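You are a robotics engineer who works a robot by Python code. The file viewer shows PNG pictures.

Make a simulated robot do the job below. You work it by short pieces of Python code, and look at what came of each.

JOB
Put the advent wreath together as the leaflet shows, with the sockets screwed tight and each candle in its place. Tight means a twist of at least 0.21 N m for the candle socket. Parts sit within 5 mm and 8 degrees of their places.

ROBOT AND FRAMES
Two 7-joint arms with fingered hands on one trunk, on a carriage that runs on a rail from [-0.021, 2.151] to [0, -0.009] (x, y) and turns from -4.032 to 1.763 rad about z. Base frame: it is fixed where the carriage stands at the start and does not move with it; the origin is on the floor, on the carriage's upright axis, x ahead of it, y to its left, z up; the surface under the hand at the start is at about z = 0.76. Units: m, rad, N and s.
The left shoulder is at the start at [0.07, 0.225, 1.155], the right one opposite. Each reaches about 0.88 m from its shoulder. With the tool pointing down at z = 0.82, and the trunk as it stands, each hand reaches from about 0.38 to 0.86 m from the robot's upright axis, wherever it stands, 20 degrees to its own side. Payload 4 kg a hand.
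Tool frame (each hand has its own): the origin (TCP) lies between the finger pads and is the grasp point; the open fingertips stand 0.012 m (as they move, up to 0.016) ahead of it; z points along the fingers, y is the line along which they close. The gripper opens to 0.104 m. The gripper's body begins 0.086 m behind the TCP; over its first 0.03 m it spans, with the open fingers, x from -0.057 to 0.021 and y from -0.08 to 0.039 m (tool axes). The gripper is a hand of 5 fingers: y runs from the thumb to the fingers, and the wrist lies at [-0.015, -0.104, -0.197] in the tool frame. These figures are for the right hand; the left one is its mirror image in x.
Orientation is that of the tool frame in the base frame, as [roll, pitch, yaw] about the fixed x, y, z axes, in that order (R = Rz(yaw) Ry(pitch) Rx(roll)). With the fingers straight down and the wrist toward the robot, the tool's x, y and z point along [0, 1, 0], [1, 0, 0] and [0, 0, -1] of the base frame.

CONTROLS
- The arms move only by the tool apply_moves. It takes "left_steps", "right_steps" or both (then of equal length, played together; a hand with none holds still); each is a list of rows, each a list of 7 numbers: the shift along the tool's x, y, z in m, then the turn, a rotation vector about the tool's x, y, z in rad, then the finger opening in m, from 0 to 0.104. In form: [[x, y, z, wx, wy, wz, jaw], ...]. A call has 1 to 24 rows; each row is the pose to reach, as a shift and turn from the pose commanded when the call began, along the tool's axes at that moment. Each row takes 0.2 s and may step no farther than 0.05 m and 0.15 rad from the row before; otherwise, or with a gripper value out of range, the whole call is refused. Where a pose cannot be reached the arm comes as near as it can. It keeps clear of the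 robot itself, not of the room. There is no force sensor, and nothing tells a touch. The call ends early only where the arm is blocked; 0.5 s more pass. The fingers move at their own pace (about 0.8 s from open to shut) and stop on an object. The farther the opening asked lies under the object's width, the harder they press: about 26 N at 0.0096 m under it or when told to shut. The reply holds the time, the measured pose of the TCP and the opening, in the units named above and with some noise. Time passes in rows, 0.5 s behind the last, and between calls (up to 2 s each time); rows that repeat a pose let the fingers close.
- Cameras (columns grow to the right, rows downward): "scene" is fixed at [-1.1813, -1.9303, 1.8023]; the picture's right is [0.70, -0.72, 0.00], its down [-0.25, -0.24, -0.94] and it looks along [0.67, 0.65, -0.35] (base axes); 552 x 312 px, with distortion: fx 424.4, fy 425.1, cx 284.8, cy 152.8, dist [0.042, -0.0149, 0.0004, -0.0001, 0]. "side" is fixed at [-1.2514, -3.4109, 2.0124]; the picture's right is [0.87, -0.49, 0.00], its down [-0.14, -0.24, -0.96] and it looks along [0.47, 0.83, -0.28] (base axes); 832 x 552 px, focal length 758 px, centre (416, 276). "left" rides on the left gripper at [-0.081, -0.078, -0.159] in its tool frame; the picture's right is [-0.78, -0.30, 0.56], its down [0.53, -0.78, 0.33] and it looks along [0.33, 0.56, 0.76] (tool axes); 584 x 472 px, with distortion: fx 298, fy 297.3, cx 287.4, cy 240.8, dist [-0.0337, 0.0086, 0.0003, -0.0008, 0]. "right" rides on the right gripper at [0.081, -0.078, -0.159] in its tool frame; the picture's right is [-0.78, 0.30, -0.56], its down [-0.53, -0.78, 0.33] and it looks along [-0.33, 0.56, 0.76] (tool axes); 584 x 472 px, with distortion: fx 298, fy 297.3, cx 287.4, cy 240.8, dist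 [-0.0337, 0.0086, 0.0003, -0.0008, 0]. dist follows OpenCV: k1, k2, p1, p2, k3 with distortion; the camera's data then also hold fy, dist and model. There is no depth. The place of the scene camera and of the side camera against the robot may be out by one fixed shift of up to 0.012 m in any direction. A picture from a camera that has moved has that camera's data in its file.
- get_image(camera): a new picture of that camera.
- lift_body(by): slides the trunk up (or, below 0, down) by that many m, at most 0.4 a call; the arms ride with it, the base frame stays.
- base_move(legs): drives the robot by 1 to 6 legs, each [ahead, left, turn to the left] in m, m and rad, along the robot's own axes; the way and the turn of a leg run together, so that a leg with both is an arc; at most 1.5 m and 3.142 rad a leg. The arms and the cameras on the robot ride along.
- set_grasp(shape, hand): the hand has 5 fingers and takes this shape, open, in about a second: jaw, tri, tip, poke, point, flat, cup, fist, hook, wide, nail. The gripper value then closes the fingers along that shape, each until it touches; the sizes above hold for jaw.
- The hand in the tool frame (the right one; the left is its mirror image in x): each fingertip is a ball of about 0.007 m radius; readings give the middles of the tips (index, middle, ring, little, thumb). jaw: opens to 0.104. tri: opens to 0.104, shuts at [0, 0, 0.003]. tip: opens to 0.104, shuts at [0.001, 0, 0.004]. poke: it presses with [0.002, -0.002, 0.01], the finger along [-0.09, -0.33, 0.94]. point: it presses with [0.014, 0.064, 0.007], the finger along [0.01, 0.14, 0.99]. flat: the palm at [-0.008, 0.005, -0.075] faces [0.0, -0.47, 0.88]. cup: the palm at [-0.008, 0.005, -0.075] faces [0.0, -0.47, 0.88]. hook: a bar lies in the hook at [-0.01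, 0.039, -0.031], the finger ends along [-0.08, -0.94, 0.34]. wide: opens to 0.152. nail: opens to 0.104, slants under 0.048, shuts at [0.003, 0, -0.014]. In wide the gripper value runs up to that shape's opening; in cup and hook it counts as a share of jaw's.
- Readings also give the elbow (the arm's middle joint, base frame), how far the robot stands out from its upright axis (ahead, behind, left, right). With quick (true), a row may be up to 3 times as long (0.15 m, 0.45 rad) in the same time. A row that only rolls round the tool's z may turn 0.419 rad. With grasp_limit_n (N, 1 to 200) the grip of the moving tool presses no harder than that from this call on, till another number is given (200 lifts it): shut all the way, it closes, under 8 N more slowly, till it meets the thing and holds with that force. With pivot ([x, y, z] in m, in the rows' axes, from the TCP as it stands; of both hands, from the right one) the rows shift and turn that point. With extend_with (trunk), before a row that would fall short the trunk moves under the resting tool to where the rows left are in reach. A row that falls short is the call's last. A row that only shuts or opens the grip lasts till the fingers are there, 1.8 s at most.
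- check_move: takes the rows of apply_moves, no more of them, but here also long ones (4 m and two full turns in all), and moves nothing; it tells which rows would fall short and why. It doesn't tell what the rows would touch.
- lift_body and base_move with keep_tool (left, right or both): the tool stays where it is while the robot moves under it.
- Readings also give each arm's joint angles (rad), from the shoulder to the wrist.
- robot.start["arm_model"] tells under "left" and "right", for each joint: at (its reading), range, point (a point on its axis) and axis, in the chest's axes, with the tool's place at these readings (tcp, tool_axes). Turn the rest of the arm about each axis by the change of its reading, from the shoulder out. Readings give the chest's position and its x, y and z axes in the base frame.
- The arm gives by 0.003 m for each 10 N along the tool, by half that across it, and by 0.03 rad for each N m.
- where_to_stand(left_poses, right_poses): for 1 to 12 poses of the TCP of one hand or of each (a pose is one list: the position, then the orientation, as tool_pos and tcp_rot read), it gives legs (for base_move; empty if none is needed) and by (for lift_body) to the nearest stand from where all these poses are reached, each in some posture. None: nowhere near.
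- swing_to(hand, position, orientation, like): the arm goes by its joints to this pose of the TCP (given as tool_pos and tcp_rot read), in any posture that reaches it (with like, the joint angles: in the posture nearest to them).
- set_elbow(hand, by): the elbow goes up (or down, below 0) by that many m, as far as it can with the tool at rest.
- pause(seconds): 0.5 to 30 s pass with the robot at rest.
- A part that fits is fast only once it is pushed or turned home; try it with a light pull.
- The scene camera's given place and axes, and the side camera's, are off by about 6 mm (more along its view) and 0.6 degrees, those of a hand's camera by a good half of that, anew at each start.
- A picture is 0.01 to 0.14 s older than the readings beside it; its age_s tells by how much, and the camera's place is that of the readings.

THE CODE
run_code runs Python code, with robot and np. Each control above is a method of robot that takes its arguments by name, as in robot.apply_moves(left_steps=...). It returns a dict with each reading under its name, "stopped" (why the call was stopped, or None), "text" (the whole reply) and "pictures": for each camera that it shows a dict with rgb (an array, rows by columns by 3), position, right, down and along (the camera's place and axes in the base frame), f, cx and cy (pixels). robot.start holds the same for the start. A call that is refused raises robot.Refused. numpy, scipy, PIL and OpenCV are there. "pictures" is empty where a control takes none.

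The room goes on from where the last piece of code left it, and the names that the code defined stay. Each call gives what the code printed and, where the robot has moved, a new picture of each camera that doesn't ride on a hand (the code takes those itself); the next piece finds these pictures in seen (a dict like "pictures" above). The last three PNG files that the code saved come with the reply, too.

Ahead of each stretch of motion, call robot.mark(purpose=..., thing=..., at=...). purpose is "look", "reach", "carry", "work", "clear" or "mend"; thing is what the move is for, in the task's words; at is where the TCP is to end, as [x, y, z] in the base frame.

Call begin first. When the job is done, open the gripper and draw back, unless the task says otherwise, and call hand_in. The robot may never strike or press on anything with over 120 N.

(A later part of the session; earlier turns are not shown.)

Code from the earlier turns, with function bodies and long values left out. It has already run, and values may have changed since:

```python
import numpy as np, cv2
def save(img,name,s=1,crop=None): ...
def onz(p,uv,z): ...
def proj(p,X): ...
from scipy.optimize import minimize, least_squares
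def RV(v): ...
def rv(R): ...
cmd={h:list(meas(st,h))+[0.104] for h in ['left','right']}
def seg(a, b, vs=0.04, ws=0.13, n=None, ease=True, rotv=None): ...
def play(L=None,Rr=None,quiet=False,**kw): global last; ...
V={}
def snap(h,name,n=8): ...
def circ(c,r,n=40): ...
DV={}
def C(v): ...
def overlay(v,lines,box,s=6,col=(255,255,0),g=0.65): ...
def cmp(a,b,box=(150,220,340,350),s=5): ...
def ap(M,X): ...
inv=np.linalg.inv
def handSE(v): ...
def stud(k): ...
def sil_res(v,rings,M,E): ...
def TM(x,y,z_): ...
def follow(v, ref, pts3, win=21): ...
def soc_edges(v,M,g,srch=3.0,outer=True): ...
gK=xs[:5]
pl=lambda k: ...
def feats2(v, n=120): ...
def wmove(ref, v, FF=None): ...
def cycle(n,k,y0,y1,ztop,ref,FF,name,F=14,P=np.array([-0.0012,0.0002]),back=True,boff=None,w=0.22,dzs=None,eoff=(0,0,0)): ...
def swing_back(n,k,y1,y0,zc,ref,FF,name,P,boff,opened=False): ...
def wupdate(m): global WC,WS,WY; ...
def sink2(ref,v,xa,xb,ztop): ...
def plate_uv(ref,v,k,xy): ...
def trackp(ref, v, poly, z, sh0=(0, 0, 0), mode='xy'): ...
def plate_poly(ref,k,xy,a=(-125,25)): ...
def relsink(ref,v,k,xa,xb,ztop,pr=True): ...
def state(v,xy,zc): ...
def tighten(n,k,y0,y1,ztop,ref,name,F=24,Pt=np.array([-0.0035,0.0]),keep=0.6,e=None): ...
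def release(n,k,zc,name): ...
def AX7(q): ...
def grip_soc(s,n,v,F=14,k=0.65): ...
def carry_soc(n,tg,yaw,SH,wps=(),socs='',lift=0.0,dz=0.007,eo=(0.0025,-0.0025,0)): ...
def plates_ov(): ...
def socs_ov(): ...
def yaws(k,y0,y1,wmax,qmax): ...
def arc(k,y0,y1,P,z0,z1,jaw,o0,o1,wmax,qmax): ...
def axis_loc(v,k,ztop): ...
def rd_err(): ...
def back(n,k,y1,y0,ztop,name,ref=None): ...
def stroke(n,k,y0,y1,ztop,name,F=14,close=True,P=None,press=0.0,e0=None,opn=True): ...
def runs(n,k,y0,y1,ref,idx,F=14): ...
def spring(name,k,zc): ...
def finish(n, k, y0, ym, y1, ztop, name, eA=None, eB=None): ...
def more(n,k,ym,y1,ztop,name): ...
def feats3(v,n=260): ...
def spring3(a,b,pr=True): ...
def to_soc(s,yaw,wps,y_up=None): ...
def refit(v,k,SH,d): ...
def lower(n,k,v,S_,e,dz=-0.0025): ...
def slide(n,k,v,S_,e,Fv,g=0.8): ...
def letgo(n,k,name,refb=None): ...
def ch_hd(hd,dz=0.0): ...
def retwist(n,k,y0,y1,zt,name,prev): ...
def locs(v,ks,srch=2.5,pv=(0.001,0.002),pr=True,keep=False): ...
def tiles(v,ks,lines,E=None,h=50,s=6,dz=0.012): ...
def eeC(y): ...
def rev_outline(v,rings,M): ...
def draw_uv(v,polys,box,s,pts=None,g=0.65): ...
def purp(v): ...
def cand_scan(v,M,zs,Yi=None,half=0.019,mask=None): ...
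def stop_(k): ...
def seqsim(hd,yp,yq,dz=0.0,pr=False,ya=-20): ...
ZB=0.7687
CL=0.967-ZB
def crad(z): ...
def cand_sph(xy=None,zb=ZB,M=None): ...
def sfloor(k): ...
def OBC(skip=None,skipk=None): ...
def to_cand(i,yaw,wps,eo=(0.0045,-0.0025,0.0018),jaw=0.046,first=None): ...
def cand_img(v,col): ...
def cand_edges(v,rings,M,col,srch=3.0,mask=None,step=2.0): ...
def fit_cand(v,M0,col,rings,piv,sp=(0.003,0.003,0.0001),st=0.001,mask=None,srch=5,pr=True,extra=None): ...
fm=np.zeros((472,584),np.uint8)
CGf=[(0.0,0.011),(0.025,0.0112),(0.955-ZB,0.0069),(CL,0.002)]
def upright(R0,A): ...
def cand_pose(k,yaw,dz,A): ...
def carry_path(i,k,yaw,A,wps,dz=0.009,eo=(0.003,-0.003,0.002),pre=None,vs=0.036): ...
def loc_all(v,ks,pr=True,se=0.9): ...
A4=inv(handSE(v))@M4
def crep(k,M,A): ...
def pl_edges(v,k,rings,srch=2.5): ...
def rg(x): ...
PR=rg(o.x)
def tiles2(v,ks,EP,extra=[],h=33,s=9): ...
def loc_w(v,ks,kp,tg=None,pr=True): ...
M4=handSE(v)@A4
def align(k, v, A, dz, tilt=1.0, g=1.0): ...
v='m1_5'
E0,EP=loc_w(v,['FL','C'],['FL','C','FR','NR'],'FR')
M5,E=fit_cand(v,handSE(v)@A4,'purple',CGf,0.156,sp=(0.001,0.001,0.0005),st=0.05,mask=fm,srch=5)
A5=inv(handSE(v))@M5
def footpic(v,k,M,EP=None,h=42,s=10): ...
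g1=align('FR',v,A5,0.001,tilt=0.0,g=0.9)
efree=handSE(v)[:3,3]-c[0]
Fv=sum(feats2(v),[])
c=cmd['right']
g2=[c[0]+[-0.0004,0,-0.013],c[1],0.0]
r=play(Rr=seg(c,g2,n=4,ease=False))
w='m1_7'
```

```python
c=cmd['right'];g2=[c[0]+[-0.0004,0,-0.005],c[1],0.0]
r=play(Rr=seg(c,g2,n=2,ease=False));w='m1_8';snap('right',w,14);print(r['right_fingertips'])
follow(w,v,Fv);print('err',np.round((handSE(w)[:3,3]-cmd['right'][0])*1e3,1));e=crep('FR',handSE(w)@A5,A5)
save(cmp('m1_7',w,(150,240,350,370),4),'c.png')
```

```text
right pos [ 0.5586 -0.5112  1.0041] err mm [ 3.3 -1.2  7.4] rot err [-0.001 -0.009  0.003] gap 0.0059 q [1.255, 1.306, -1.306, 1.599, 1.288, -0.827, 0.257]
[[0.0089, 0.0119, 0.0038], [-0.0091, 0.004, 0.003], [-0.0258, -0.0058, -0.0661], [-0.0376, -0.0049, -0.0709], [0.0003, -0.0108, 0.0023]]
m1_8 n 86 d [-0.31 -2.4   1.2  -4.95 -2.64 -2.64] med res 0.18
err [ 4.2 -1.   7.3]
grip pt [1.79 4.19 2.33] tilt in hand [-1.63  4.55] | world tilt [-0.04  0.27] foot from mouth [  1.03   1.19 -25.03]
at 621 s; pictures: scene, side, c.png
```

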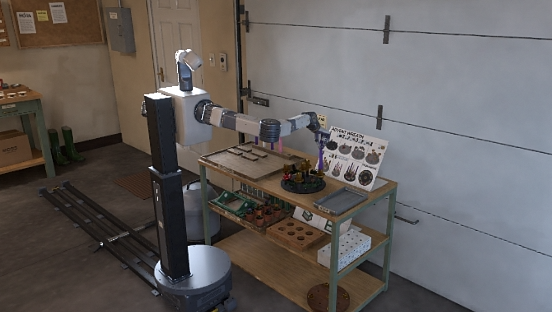

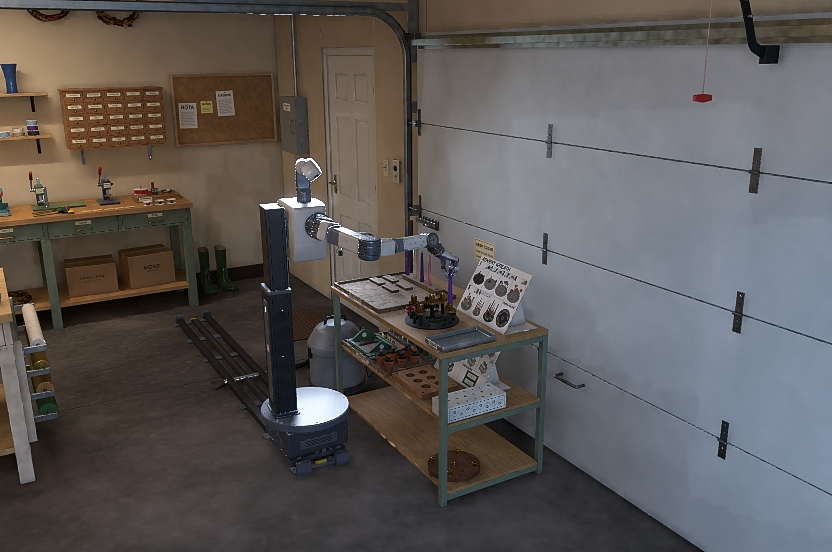

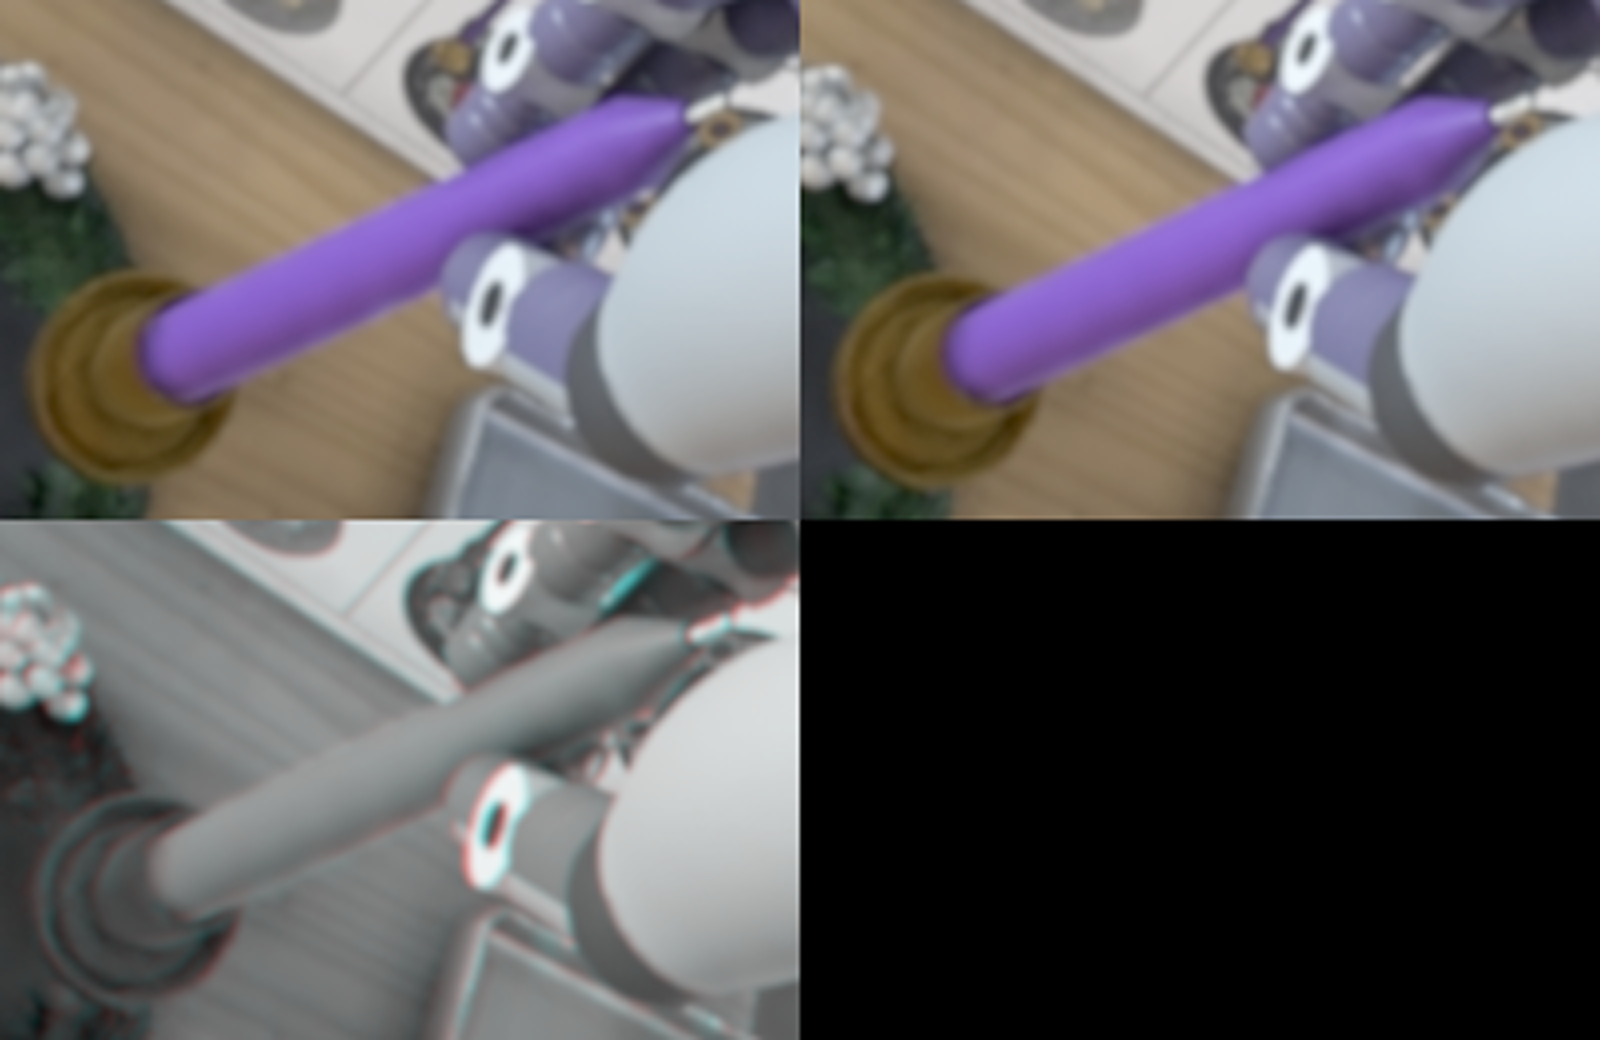

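```python
robot.mark(purpose='work',thing='light pull on the purple candle to check its fit',at=[0.560,-0.513,1.006])
c=cmd['right'];g2=[c[0]+[0,0,0.0056+0.0026],c[1],0.0]
r=play(Rr=seg(c,g2,n=3,ease=False));w='m1_9';snap('right',w,14);print(r['right_fingertips'])
follow(w,v,Fv);print('err',np.round((handSE(w)[:3,3]-cmd['right'][0])*1e3,1));e=crep('FR',handSE(w)@A5,A5)
save(cmp('m1_7',w,(150,240,350,370),4),'c.png')
```

```text
right pos [ 0.5579 -0.5122  1.005 ] err mm [ 2.6 -2.2  0.1] rot err [-0.    -0.001  0.005] gap 0.0058 q [1.255, 1.309, -1.309, 1.6, 1.292, -0.829, 0.253]
[[0.0089, 0.0119, 0.0038], [-0.0091, 0.004, 0.003], [-0.0258, -0.0058, -0.0661], [-0.0376, -0.0049, -0.0709], [0.0003, -0.0108, 0.0023]]
m1_9 n 94 d [ 0.51 -1.88 -0.08 -3.16 -3.07 -1.73] med res 0.12
err [ 2.7 -2.1  0.6]
grip pt [1.79 4.19 2.33] tilt in hand [-1.63  4.55] | world tilt [0.38 0.21] foot from mouth [ -1.7    0.27 -23.52]
at 622 s; pictures: scene, side, c.png
```

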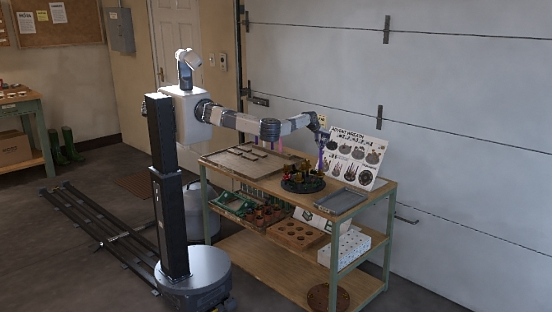

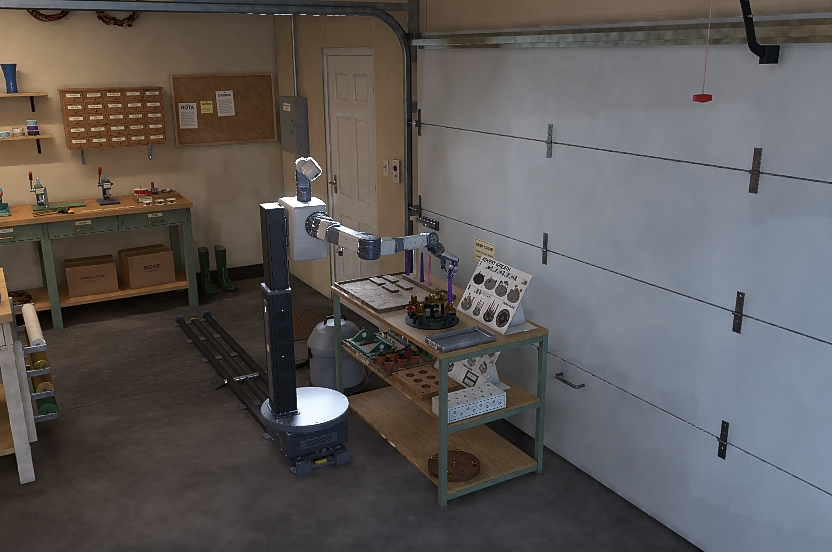

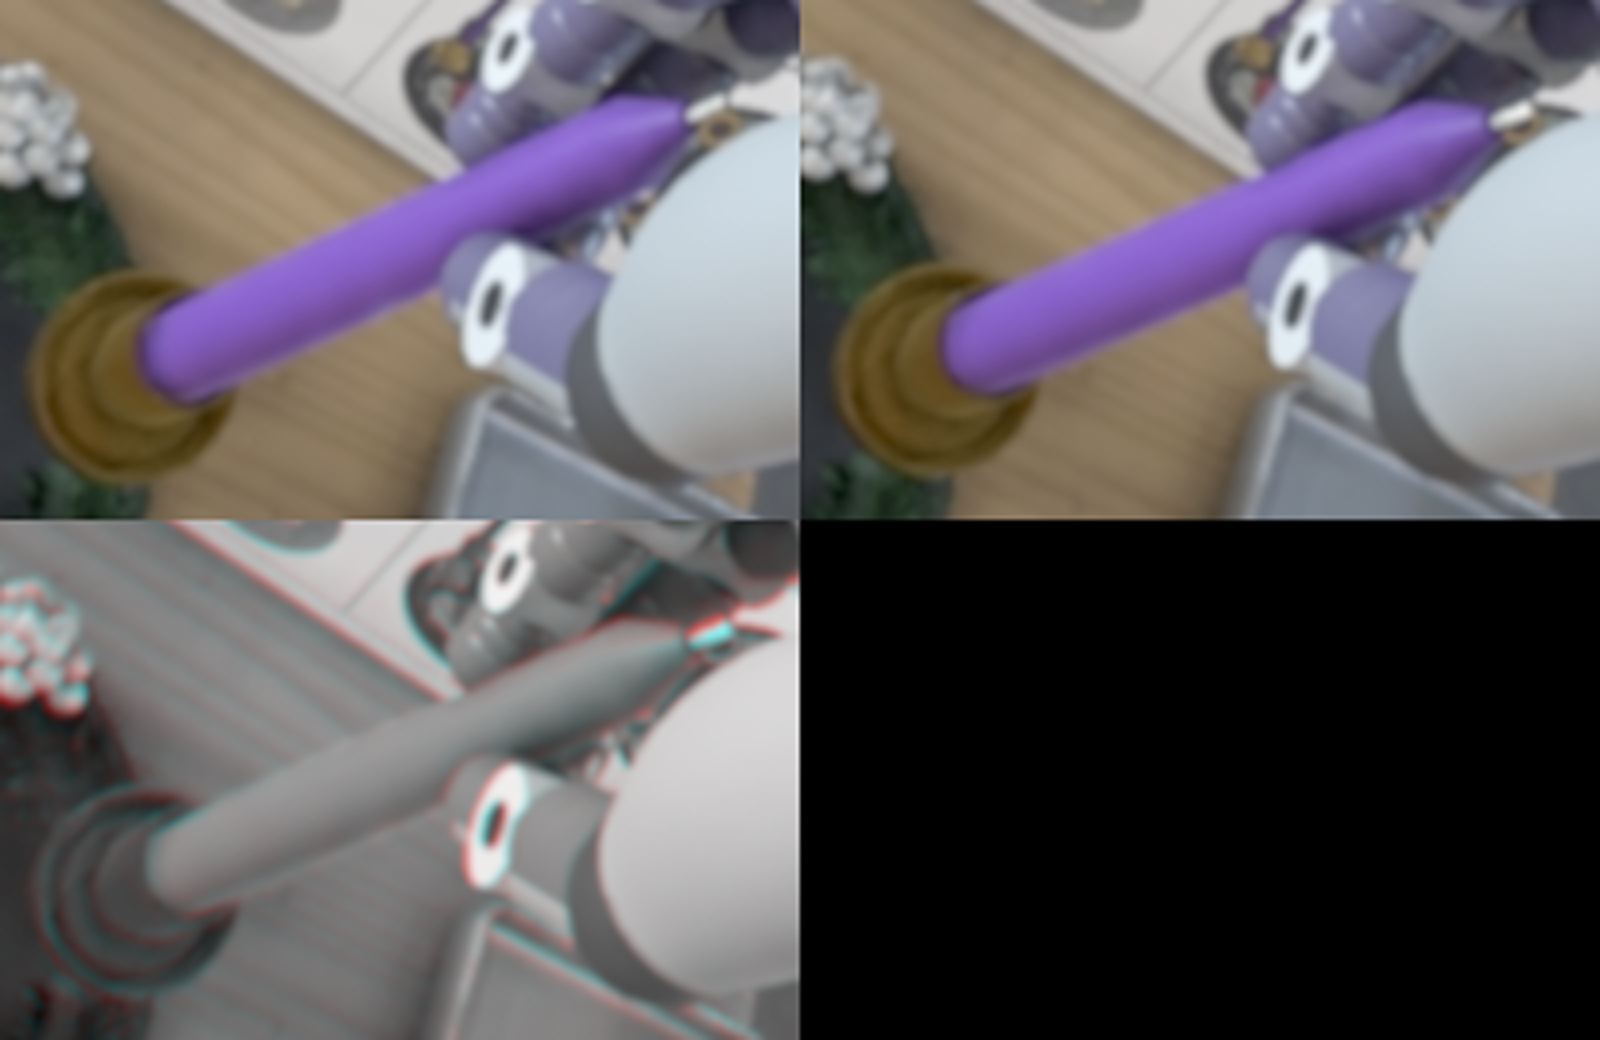

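```python
c=cmd['right'];g2=[c[0]+[0.0007,0,0.0025],c[1],0.0]
r=play(Rr=[g2]);w='m1_10';snap('right',w,14);print(r['right_fingertips'])
follow(w,v,Fv);print('err',np.round((handSE(w)[:3,3]-cmd['right'][0])*1e3,1));e=crep('FR',handSE(w)@A5,A5)
save(cmp('m1_9',w,(150,240,350,370),4),'c.png')
```

```text
right pos [ 0.5583 -0.5127  1.0091] err mm [ 2.3 -2.7  1.7] rot err [0.002 0.    0.005] gap 0.0049 q [1.26, 1.311, -1.306, 1.6, 1.295, -0.836, 0.251]
[[0.0112, 0.0134, 0.0044], [-0.009, 0.005, 0.0025], [-0.0258, -0.0058, -0.0661], [-0.0376, -0.0049, -0.0709], [-0.0003, -0.0087, 0.0027]]
m1_10 n 95 d [ 1.32 -2.55  1.31 -2.79 -1.57 -0.85] med res 0.11
err [ 2.1 -2.3  1.2]
grip pt [1.79 4.19 2.33] tilt in hand [-1.63  4.55] | world tilt [0.26 0.22] foot from mouth [ -1.26   0.09 -20.44]
at 623 s; pictures: scene, side, c.png
```

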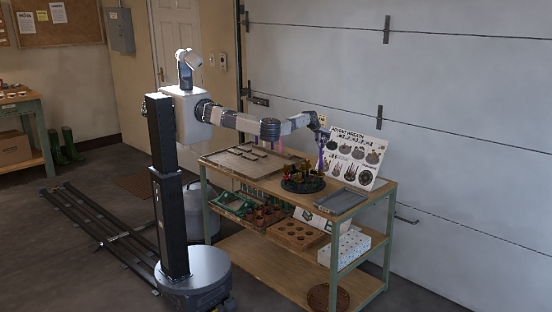

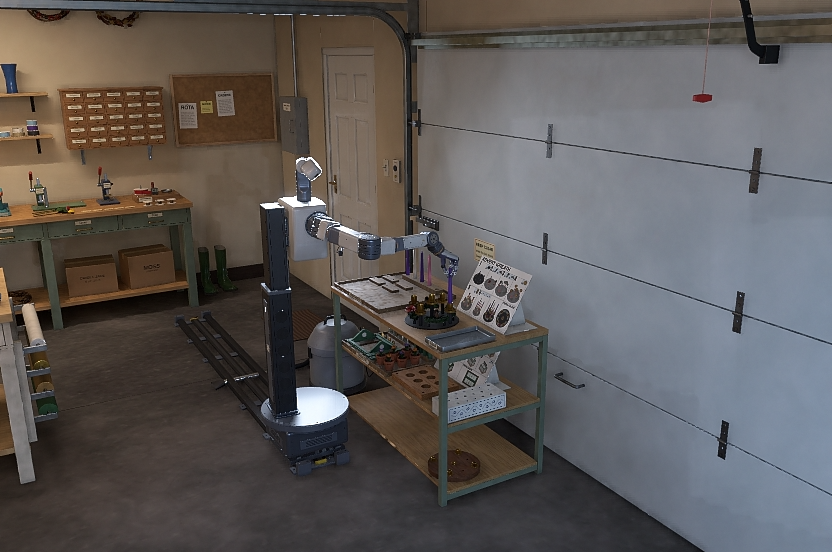

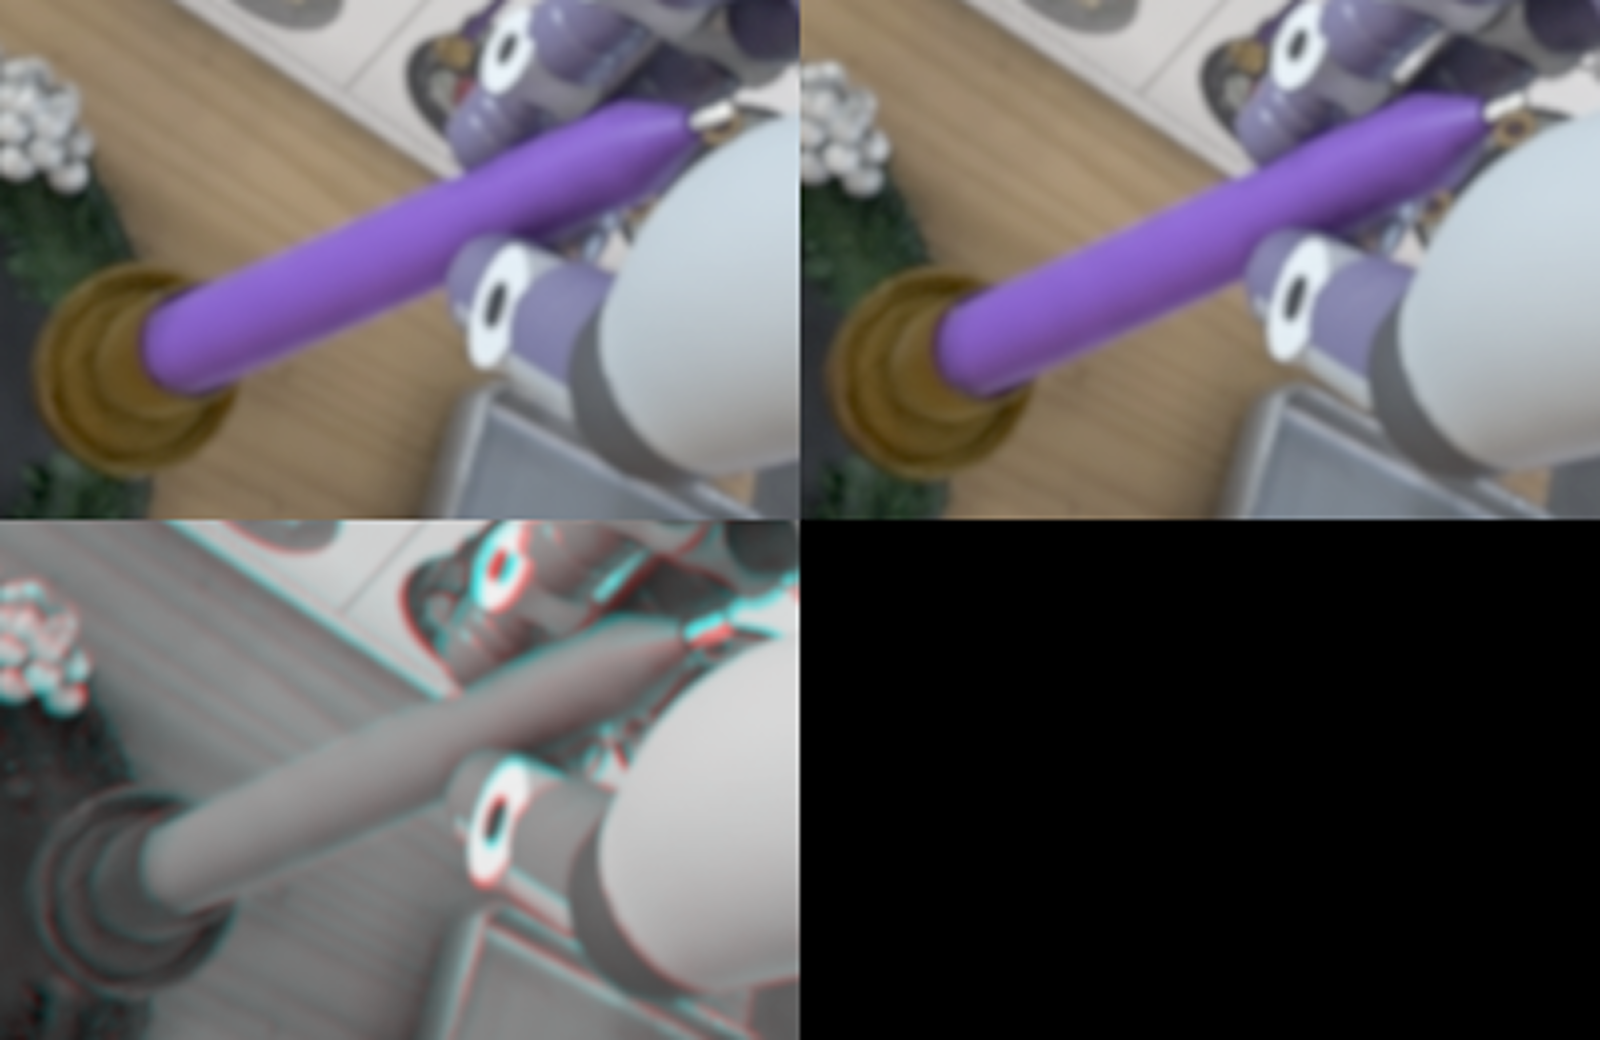

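```python
ims=[]
for v_,k in (('m1_4','C'),('u5b','FL'),('k5_12','NR'),('k5_12','FR'),('u5b','C'),('m1_4','FL')):
    ztop=stop_(k);u=proj(C(v_),np.r_[stud(k)[:2],ztop])[0];h=int(np.ceil(0.019*298/np.linalg.norm(C(v_)['position']-np.r_[stud(k)[:2],ztop])*1.25));u=np.clip(u,[h,h],[584-h,472-h]);box=(int(u[0])-h,int(u[1])-h,int(u[0])+h,int(u[1])+h);s=600/(2*h)
    im=V[v_]['rgb'][box[1]:box[3],box[0]:box[2]].astype(np.float32);im=np.clip(im/np.percentile(im[h//2:-h//2,h//2:-h//2],97),0,1)**0.75*255;im=cv2.resize(im.astype(np.uint8),(600,600),interpolation=cv2.INTER_CUBIC)
    for (dz,r_,col) in ((0,0.0122,(255,255,255)),(0.020,0.0113,(255,0,0)),(0.024,0.0113,(0,255,0)),(0.028,0.0113,(0,128,255))):
        uv=(proj(C(v_),circ([*stud(k)[:2],ztop-dz],r_,48))-[box[0],box[1]]+.5)*s-.5
        for p_ in uv[::2]: cv2.circle(im,tuple(np.round(p_).astype(int)),1,col,-1)
        cc=(proj(C(v_),np.r_[stud(k)[:2],ztop-dz])[0]-[box[0],box[1]]+.5)*s-.5;cv2.circle(im,tuple(np.round(cc).astype(int)),3,col,-1)
    ims.append(im)
save(np.vstack([np.hstack(ims[:3]),np.hstack(ims[3:])]),'a.png')
```

```text
at 623 s; pictures: a.png
```

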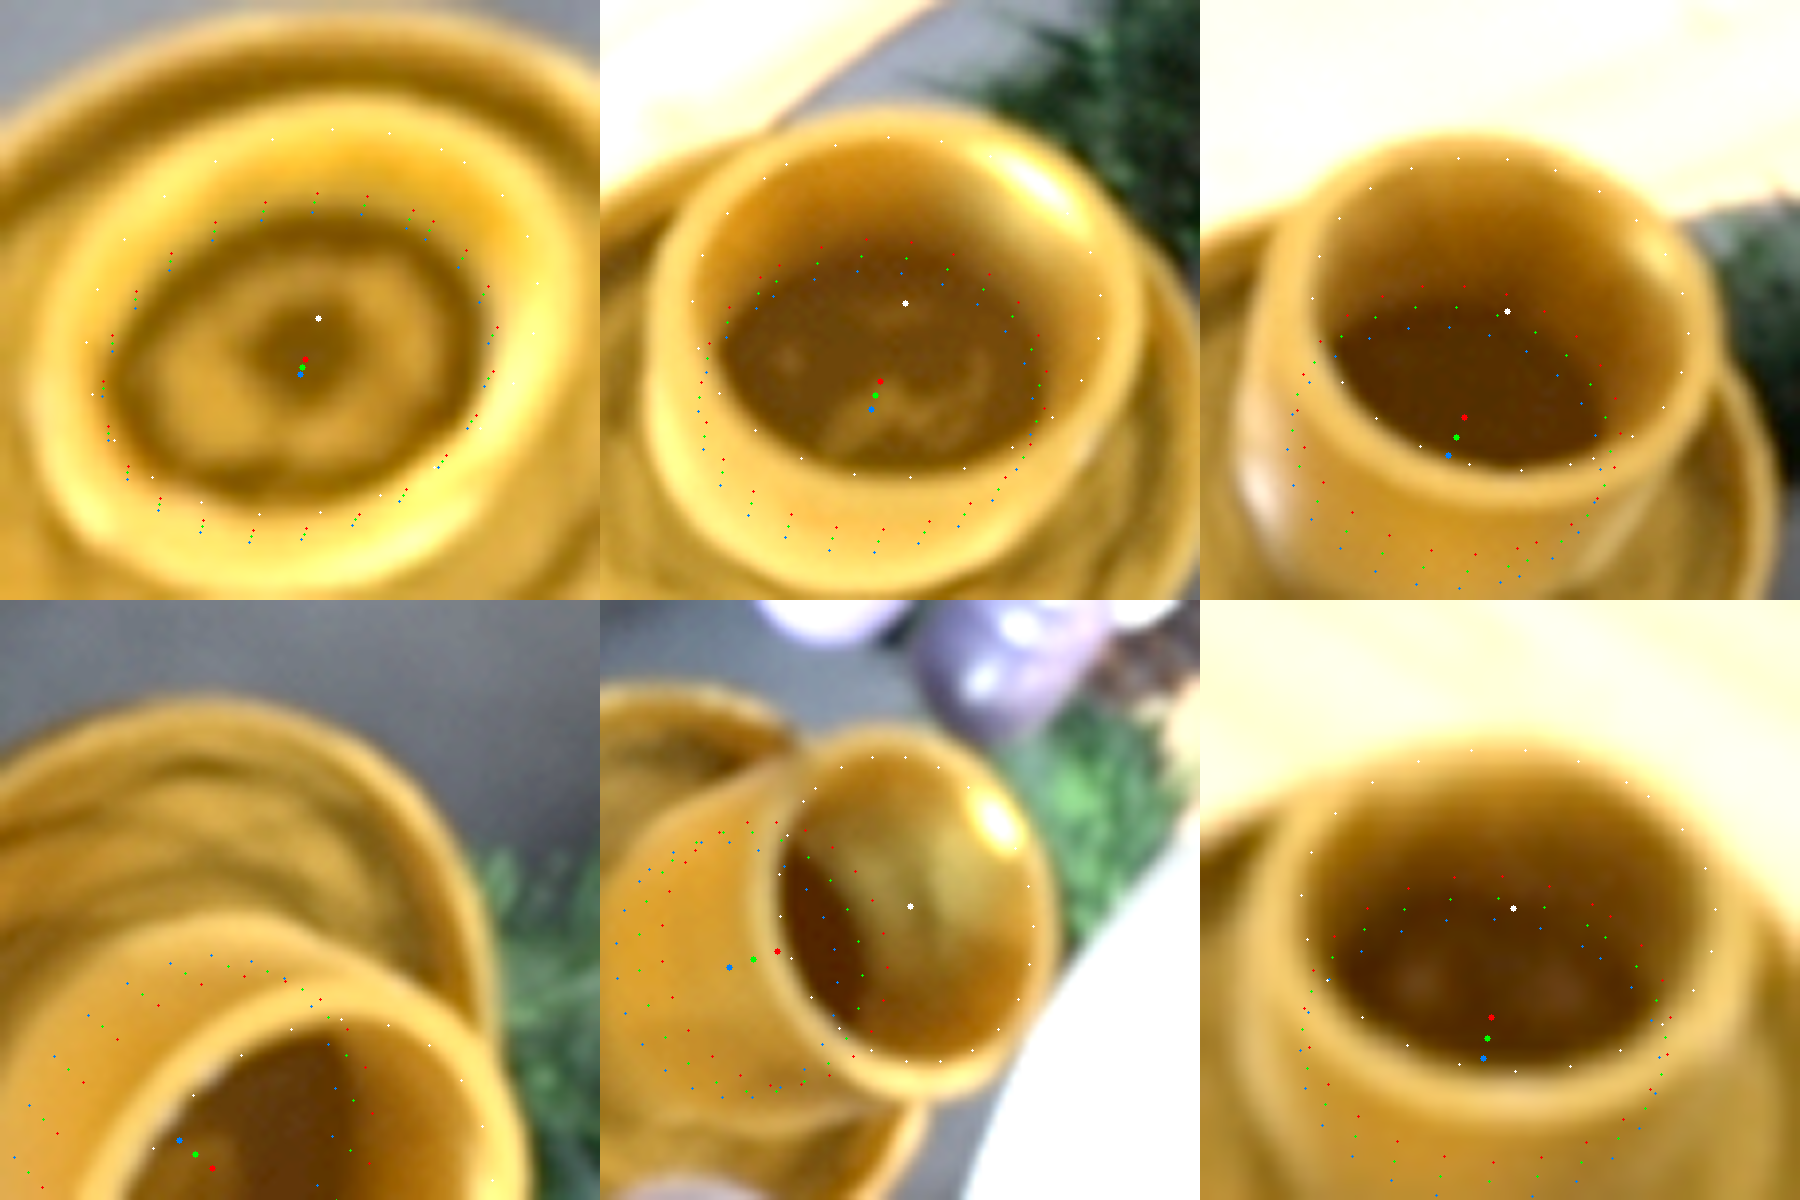

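```python
snap('left','lz1',6);save(overlay('lz1',[],(0,0,584,472),2),'a.png')
import linecache
keys=[k for k in linecache.cache if k.startswith('<') or 'piece' in k or 'code' in k];print(len(keys),keys[:3],keys[-3:])
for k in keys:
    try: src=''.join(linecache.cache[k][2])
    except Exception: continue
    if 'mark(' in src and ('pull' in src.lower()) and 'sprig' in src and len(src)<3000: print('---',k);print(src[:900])
```

```text
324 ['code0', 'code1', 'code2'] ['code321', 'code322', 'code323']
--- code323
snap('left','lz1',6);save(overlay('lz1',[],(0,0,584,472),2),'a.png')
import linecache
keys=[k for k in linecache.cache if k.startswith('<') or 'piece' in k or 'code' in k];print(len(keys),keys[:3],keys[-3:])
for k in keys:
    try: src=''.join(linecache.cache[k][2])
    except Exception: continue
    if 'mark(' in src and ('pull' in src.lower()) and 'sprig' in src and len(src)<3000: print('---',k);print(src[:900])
at 623 s; pictures: a.png
```

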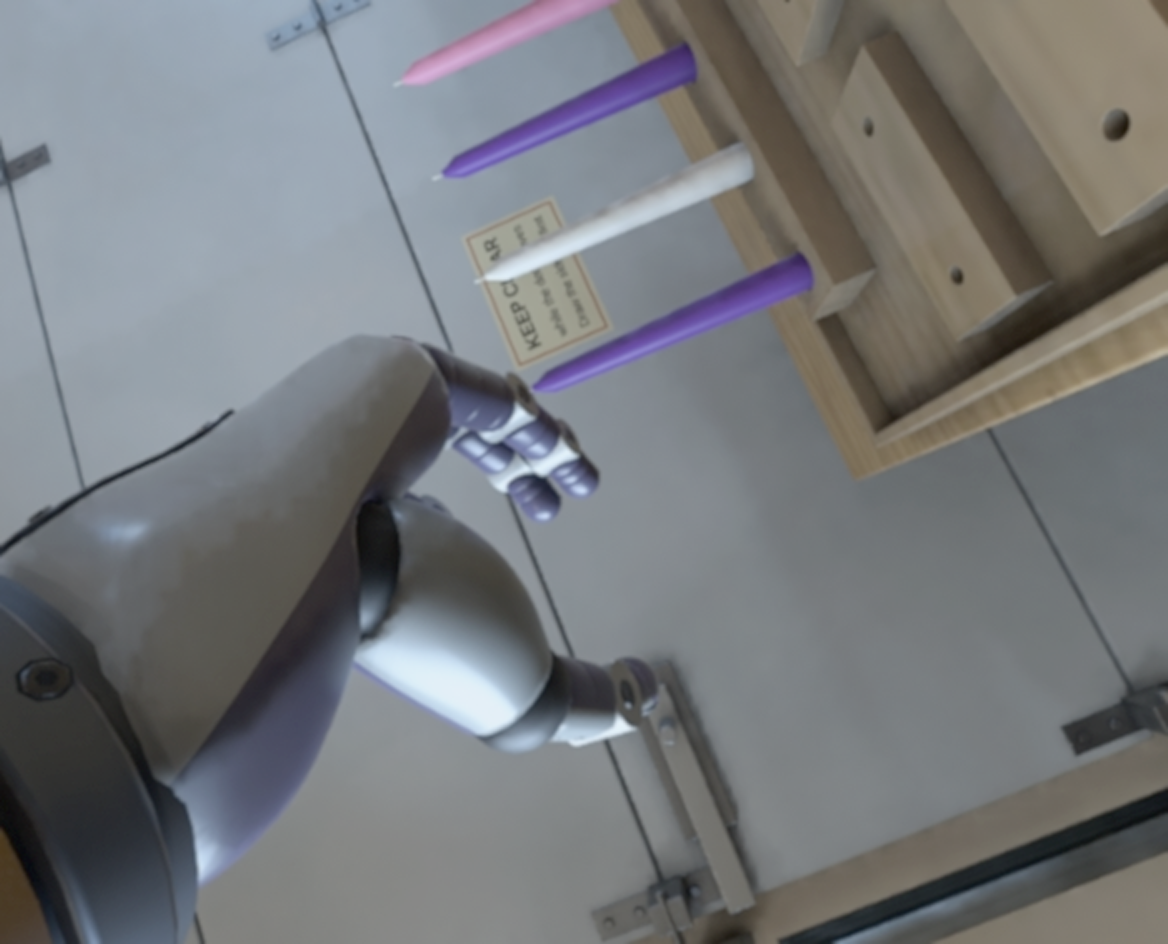

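```python
n=0
for k in keys[:200]:
    src=''.join(linecache.cache[k][2])
    if "purpose='work'" in src and ('pull' in src.lower() or 'press' in src.lower()):
        print('---',k);print(src[:620]);n+=1
    if n>9: break
```

```text
--- code115

c0=cmd['right'];tg=[c0[0]+[0,0,-0.0145],c0[1],0.0]
robot.mark(purpose='work',thing='pine cone sprig (press home in the left slot)',at=[float(x) for x in tg[0]])
run('right',seg(c0,tg,n=3))
snap('right','d13',8);snap('left','e11',8);print(V['d13']['tips'],last['right_finger_gap']);tieL('e11')
locw('d13',['B2'])
M13=carry(M12,'d12','d13');perr(M13,90)
save(overlay('e11',peg_lines(M13)+[circ(PT[n],0.0027,20) for n in ('L1','L2')],(320,85,400,170),15,g=0.5),'b.png')
save(cmp('d12','d13',(160,220,340,350),5),'c.png')

--- code154
c=cmd['right'];t=[c[0]+[0,0,-0.014],c[1],0.0]
robot.mark(purpose='work',thing='press the berry sprig home',at=t[0].round(3).tolist())
r=play(Rr=seg(c,t,n=4,ease=False))
snap('left','f11',12);snap('right','g14',12)
follow('g14','g13',fix)
M11=handSE('g14')@INH;perr(M11,0)
M11b=align('g12',M9c,'g14',M11,deco='berry');perr(M11b,0)
save(np.hstack([overlay(v,[],(320,125,360,160),22,g=0.5) for v in ('f10','f11')]),'c.png');save(cmp('g13','g14',(165,225,335,330),4),'b.png')
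save(overlay('g14',oct_lines(slot(0,-0.0127),1),(115,200,355,380),5),'a.png')
at 623 s; pictures: none, as the robot has not moved
```

```python
def fit_in(v,k,A,col='purple',mask=None,pr=True):
    M0=handSE(v)@A;zl=stop_(k)-M0[2,3];rg=[(zl+0.003,0.0111),(0.955-ZB,0.0069),(CL,0.002)]
    m=(fm if mask is None else mask).copy();u=proj(C(v),np.r_[stud(k)[:2],stop_(k)+0.002])[0];cv2.circle(m,tuple(np.round(u).astype(int)),17,1,-1)
    M,E=fit_cand(v,M0,col,rg,0.156,sp=(0.0015,0.0015,0.0015),st=0.02,mask=m,srch=3,pr=False)
    p=C(v);ax=lambda z:ap(M,np.array([0,0,z]));n=np.cross([0,0,1.0],ax(0.1)-p['position']);n/=np.linalg.norm(n);s=np.r_[stud(k)[:2],0]
    tipuv=proj(p,ax(CL))[0];X=onz(p,tipuv,stop_(k)-0.0245+CL) ;X=np.ravel(X)
    if pr: print(v,'across: mouth %.2f grip %.2f tip %.2f'%tuple(((ax(z)-s)@n)*1e3 for z in (zl,0.156,CL)),' tip along view (if z fixed) %.2f'%(((X-s)@np.cross(n,[0,0,1.0]))*1e3),' hand',np.round((handSE(v)[:3,3]-np.r_[stud(k)[:2],1.0])*1e3,2),'hand across %.2f'%(((handSE(v)[:3,3]-s)@n)*1e3),'cmd',np.round((V[v]['cmd'][0]-np.r_[stud(k)[:2],1.0])*1e3,1),'tip px',np.round(tipuv,2))
    return M
for w in ('m1_6','m1_7','m1_8','m1_9','m1_10'): fit_in(w,'FR',A5)
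```

```text
m1_6 across: mouth 0.42 grip 1.11 tip 1.32  tip along view (if z fixed) 12.74  hand [-2.89 -1.4  15.02] hand across -2.95 cmd [-6.9  1.2 14.7] tip px [322.41 269.25]
m1_7 across: mouth -0.34 grip 1.20 tip 1.70  tip along view (if z fixed) 0.76  hand [-3.02 -1.18  4.59] hand across -2.88 cmd [-7.3  1.2  1.7] tip px [322.29 268.68]
m1_8 across: mouth 0.06 grip 1.58 tip 2.07  tip along view (if z fixed) -0.35  hand [-3.43  0.2   4.02] hand across -2.12 cmd [-7.7  1.2 -3.3] tip px [323.53 268.77]
m1_9 across: mouth -0.46 grip -0.35 tip -0.32  tip along view (if z fixed) 0.18  hand [-5.   -0.9   5.56] hand across -3.98 cmd [-7.7  1.2  4.9] tip px [322.98 270.4 ]
m1_10 across: mouth 0.14 grip 0.82 tip 1.03  tip along view (if z fixed) 3.74  hand [-4.9  -1.05  8.63] hand across -4.00 cmd [-7.   1.2  7.4] tip px [321.84 268.01]
at 623 s; pictures: none, as the robot has not moved
```

```python
robot.mark(purpose='mend',thing='lift the purple candle clear after the pull freed it',at=[0.559,-0.513,1.032])
c=cmd['right'];g2=[c[0]+[0.0008,0,0.0235],c[1],0.0]
r=play(Rr=seg(c,g2,n=4),grasp_limit_n=12);v='m1_11';snap('right',v,14);print(r['right_fingertips'])
E0,EP=loc_w(v,['FL','C'],['FL','C','FR','NR'],'FR')
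M6,E=fit_cand(v,handSE(v)@A5,'purple',CGf,0.156,sp=(0.0012,0.0012,0.0007),st=0.05,mask=fm,srch=6);A6=inv(handSE(v))@M6;e=crep('FR',M6,A6)
save(footpic(v,'FR',M6,EP),'b.png');save(cmp('m1_5',v,(150,240,350,370),4),'c.png')
```

```text
right pos [ 0.5607 -0.5128  1.0323] err mm [ 3.9 -2.8  1.4] rot err [0.002 0.    0.005] gap 0.0057 q [1.293, 1.309, -1.278, 1.602, 1.314, -0.895, 0.236]
[[0.0099, 0.0131, 0.0042], [-0.0092, 0.0036, 0.0033], [-0.0258, -0.0058, -0.0661], [-0.0376, -0.0049, -0.0709], [0.0, -0.0106, 0.0022]]
m1_11 dv [-0.47  1.69 -0.34  2.05 -0.07 -1.47] {'FL': (25, 0.22), 'C': (18, 0.23)} plates {'FL': (70, 0.62), 'C': (90, 0.32), 'FR': (47, 0.61), 'NR': (40, 0.48)}
m1_11 cand d [-0.33 -0.09 -0.03] tilt [ 0.38 -0.37] bias px 0.19 n 119 med 0.11
grip pt [1.76 3.86 2.33] tilt in hand [-1.93  4.12] | world tilt [-0.37 -0.14] foot from mouth [0.85 0.79 2.99]
at 624 s; pictures: scene, side, b.png, c.png
```

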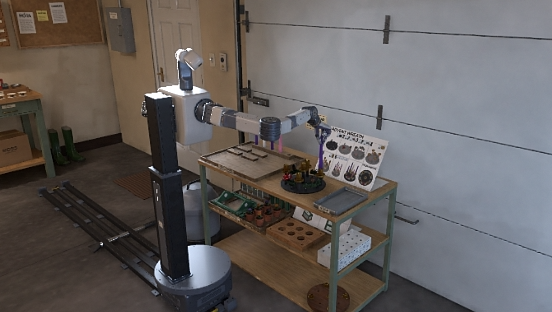

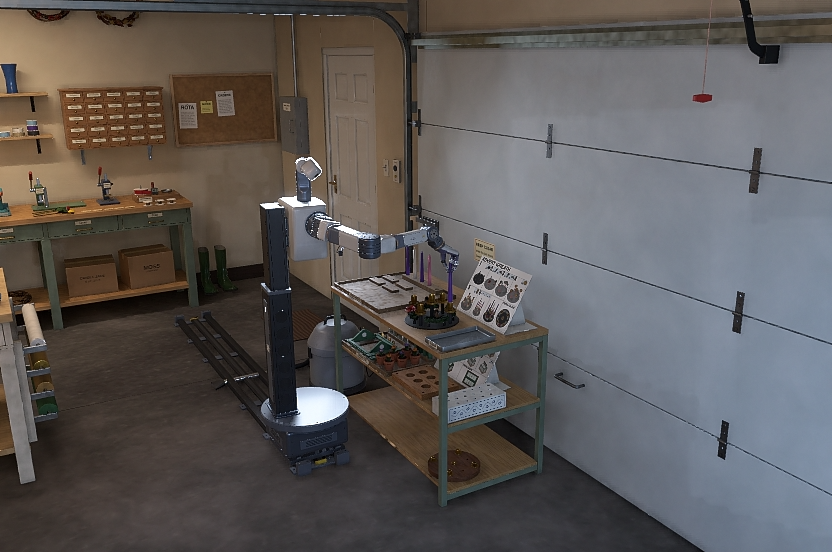

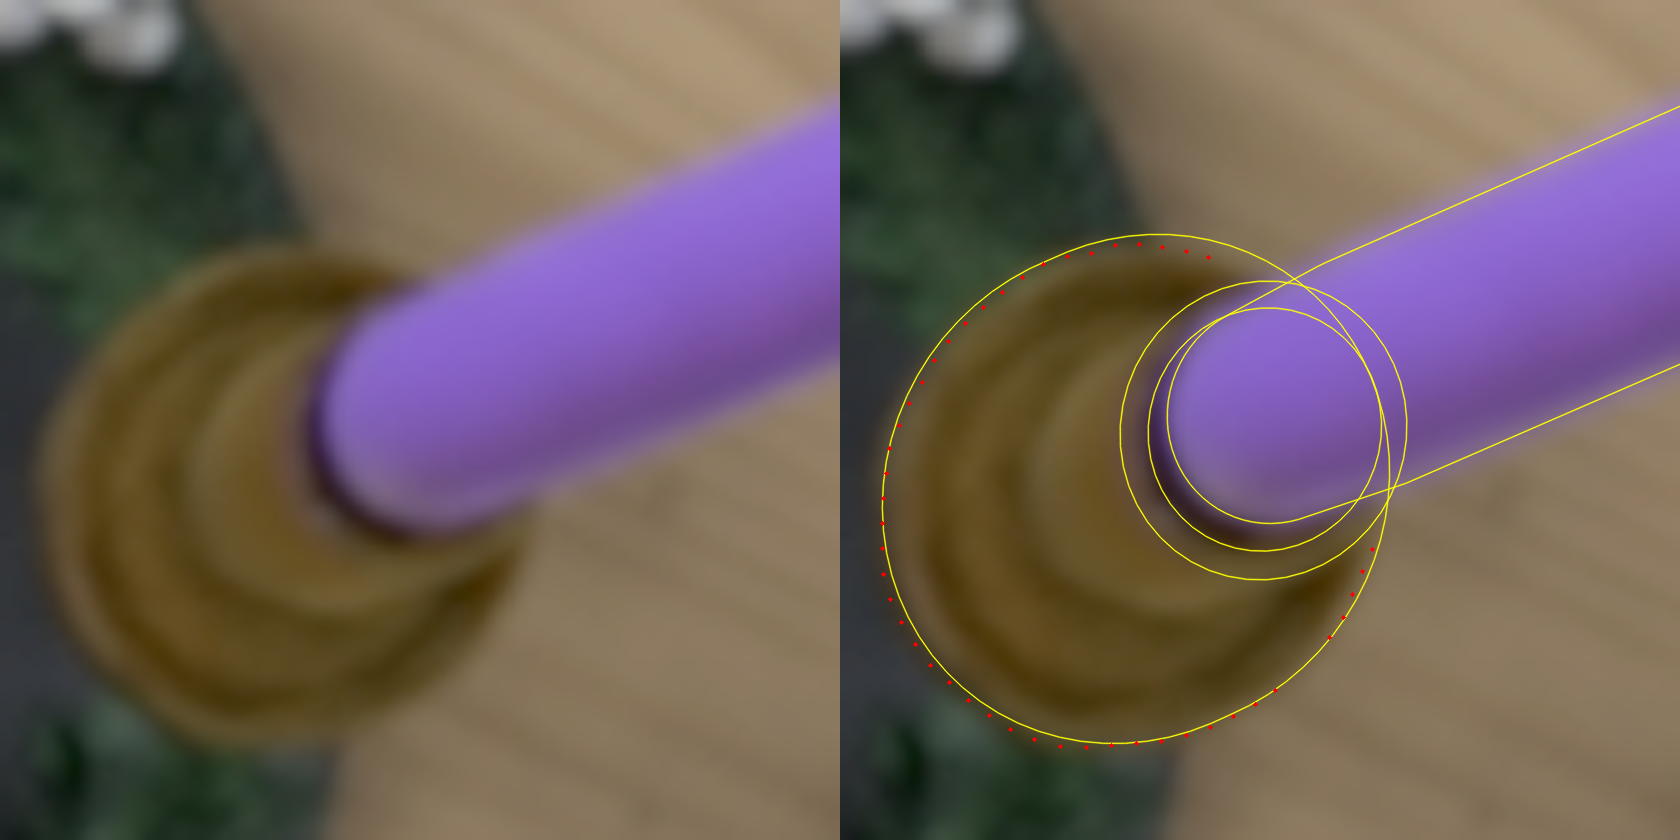

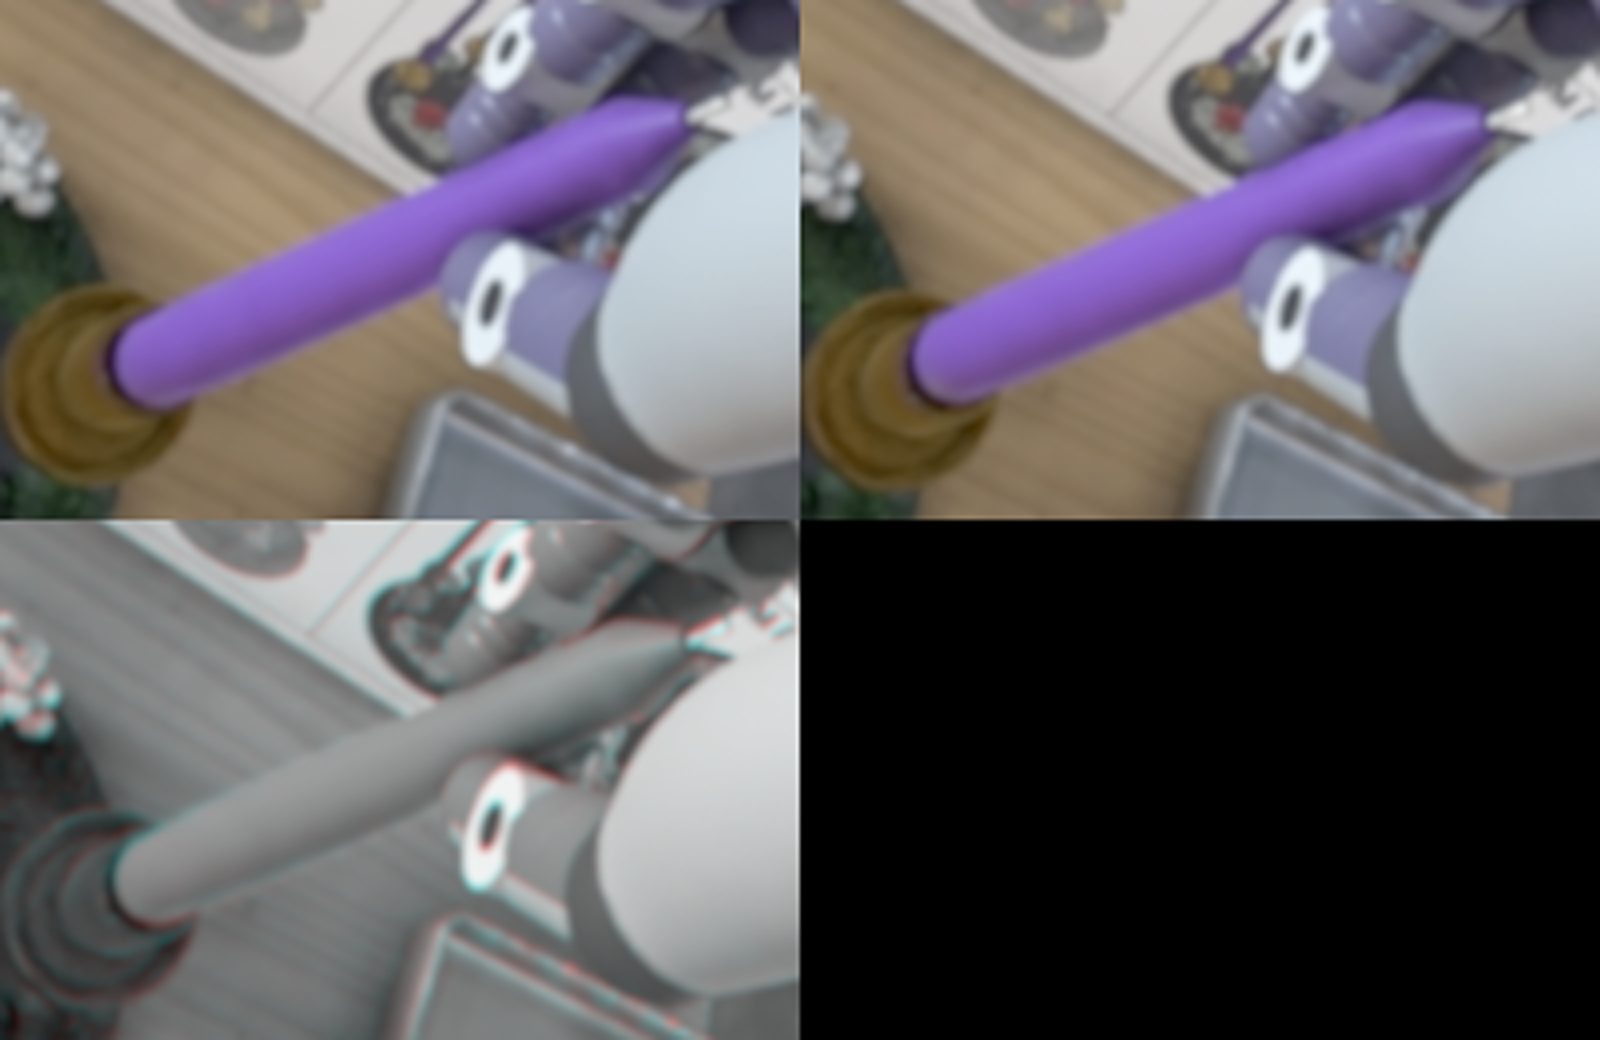

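```python
robot.mark(purpose='work',thing='press the purple candle home in the far-right socket',at=[0.560,-0.513,1.004])
c=cmd['right'];g1=align('FR',v,A6,0.001,tilt=0.0,g=1.0);g1[0]=g1[0]+[-0.0003,0,0];g2=[g1[0]+[0,0,-0.0245],g1[1],0.0];g3=[g2[0]+[0,-0.0012,-0.0095],g1[1],0.0]
efree=handSE(v)[:3,3]-c[0];print('free err',np.round(efree*1e3,1))
Fv=sum(feats2(v),[]);r=play(Rr=[g1]+seg(g1,g2,n=4,ease=False)+seg(g2,g3,n=3,ease=False),grasp_limit_n=18);w='m1_12';snap('right',w,14);print(r['right_fingertips'])
follow(w,v,Fv);print('err',np.round((handSE(w)[:3,3]-cmd['right'][0])*1e3,1));e=crep('FR',handSE(w)@A6,A6);fit_in(w,'FR',A6)
save(cmp('m1_8',w,(150,240,350,370),4),'c.png')
```

```text
free err [ 2.  -2.5  1.1]
right pos [ 0.5609 -0.5108  1.0093] err mm [ 5.3  1.2 14.3] rot err [ 0.003 -0.021  0.008] gap 0.005 q [1.236, 1.306, -1.288, 1.592, 1.295, -0.812, 0.244]
[[0.0121, 0.015, 0.005], [-0.01, 0.0007, 0.0013], [-0.0258, -0.0058, -0.0661], [-0.0376, -0.0049, -0.0709], [-0.0002, -0.0043, 0.0003]]
m1_12 n 104 d [ 0.41 -2.25 -0.03 -2.02 -4.65 -0.27] med res 0.12
err [ 4.9  0.9 13.6]
grip pt [1.76 3.86 2.33] tilt in hand [-1.93  4.12] | world tilt [-1.22 -0.4 ] foot from mouth [  4.92   2.92 -20.37]
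m1_12 across: mouth -4.96 grip 6.68 tip 10.31  tip along view (if z fixed) 10.43  hand [-2.46  0.12  8.6 ] hand across -1.49 cmd [-7.3 -0.8 -5. ] tip px [321.87 253.2 ]
at 626 s; pictures: scene, side, c.png
```

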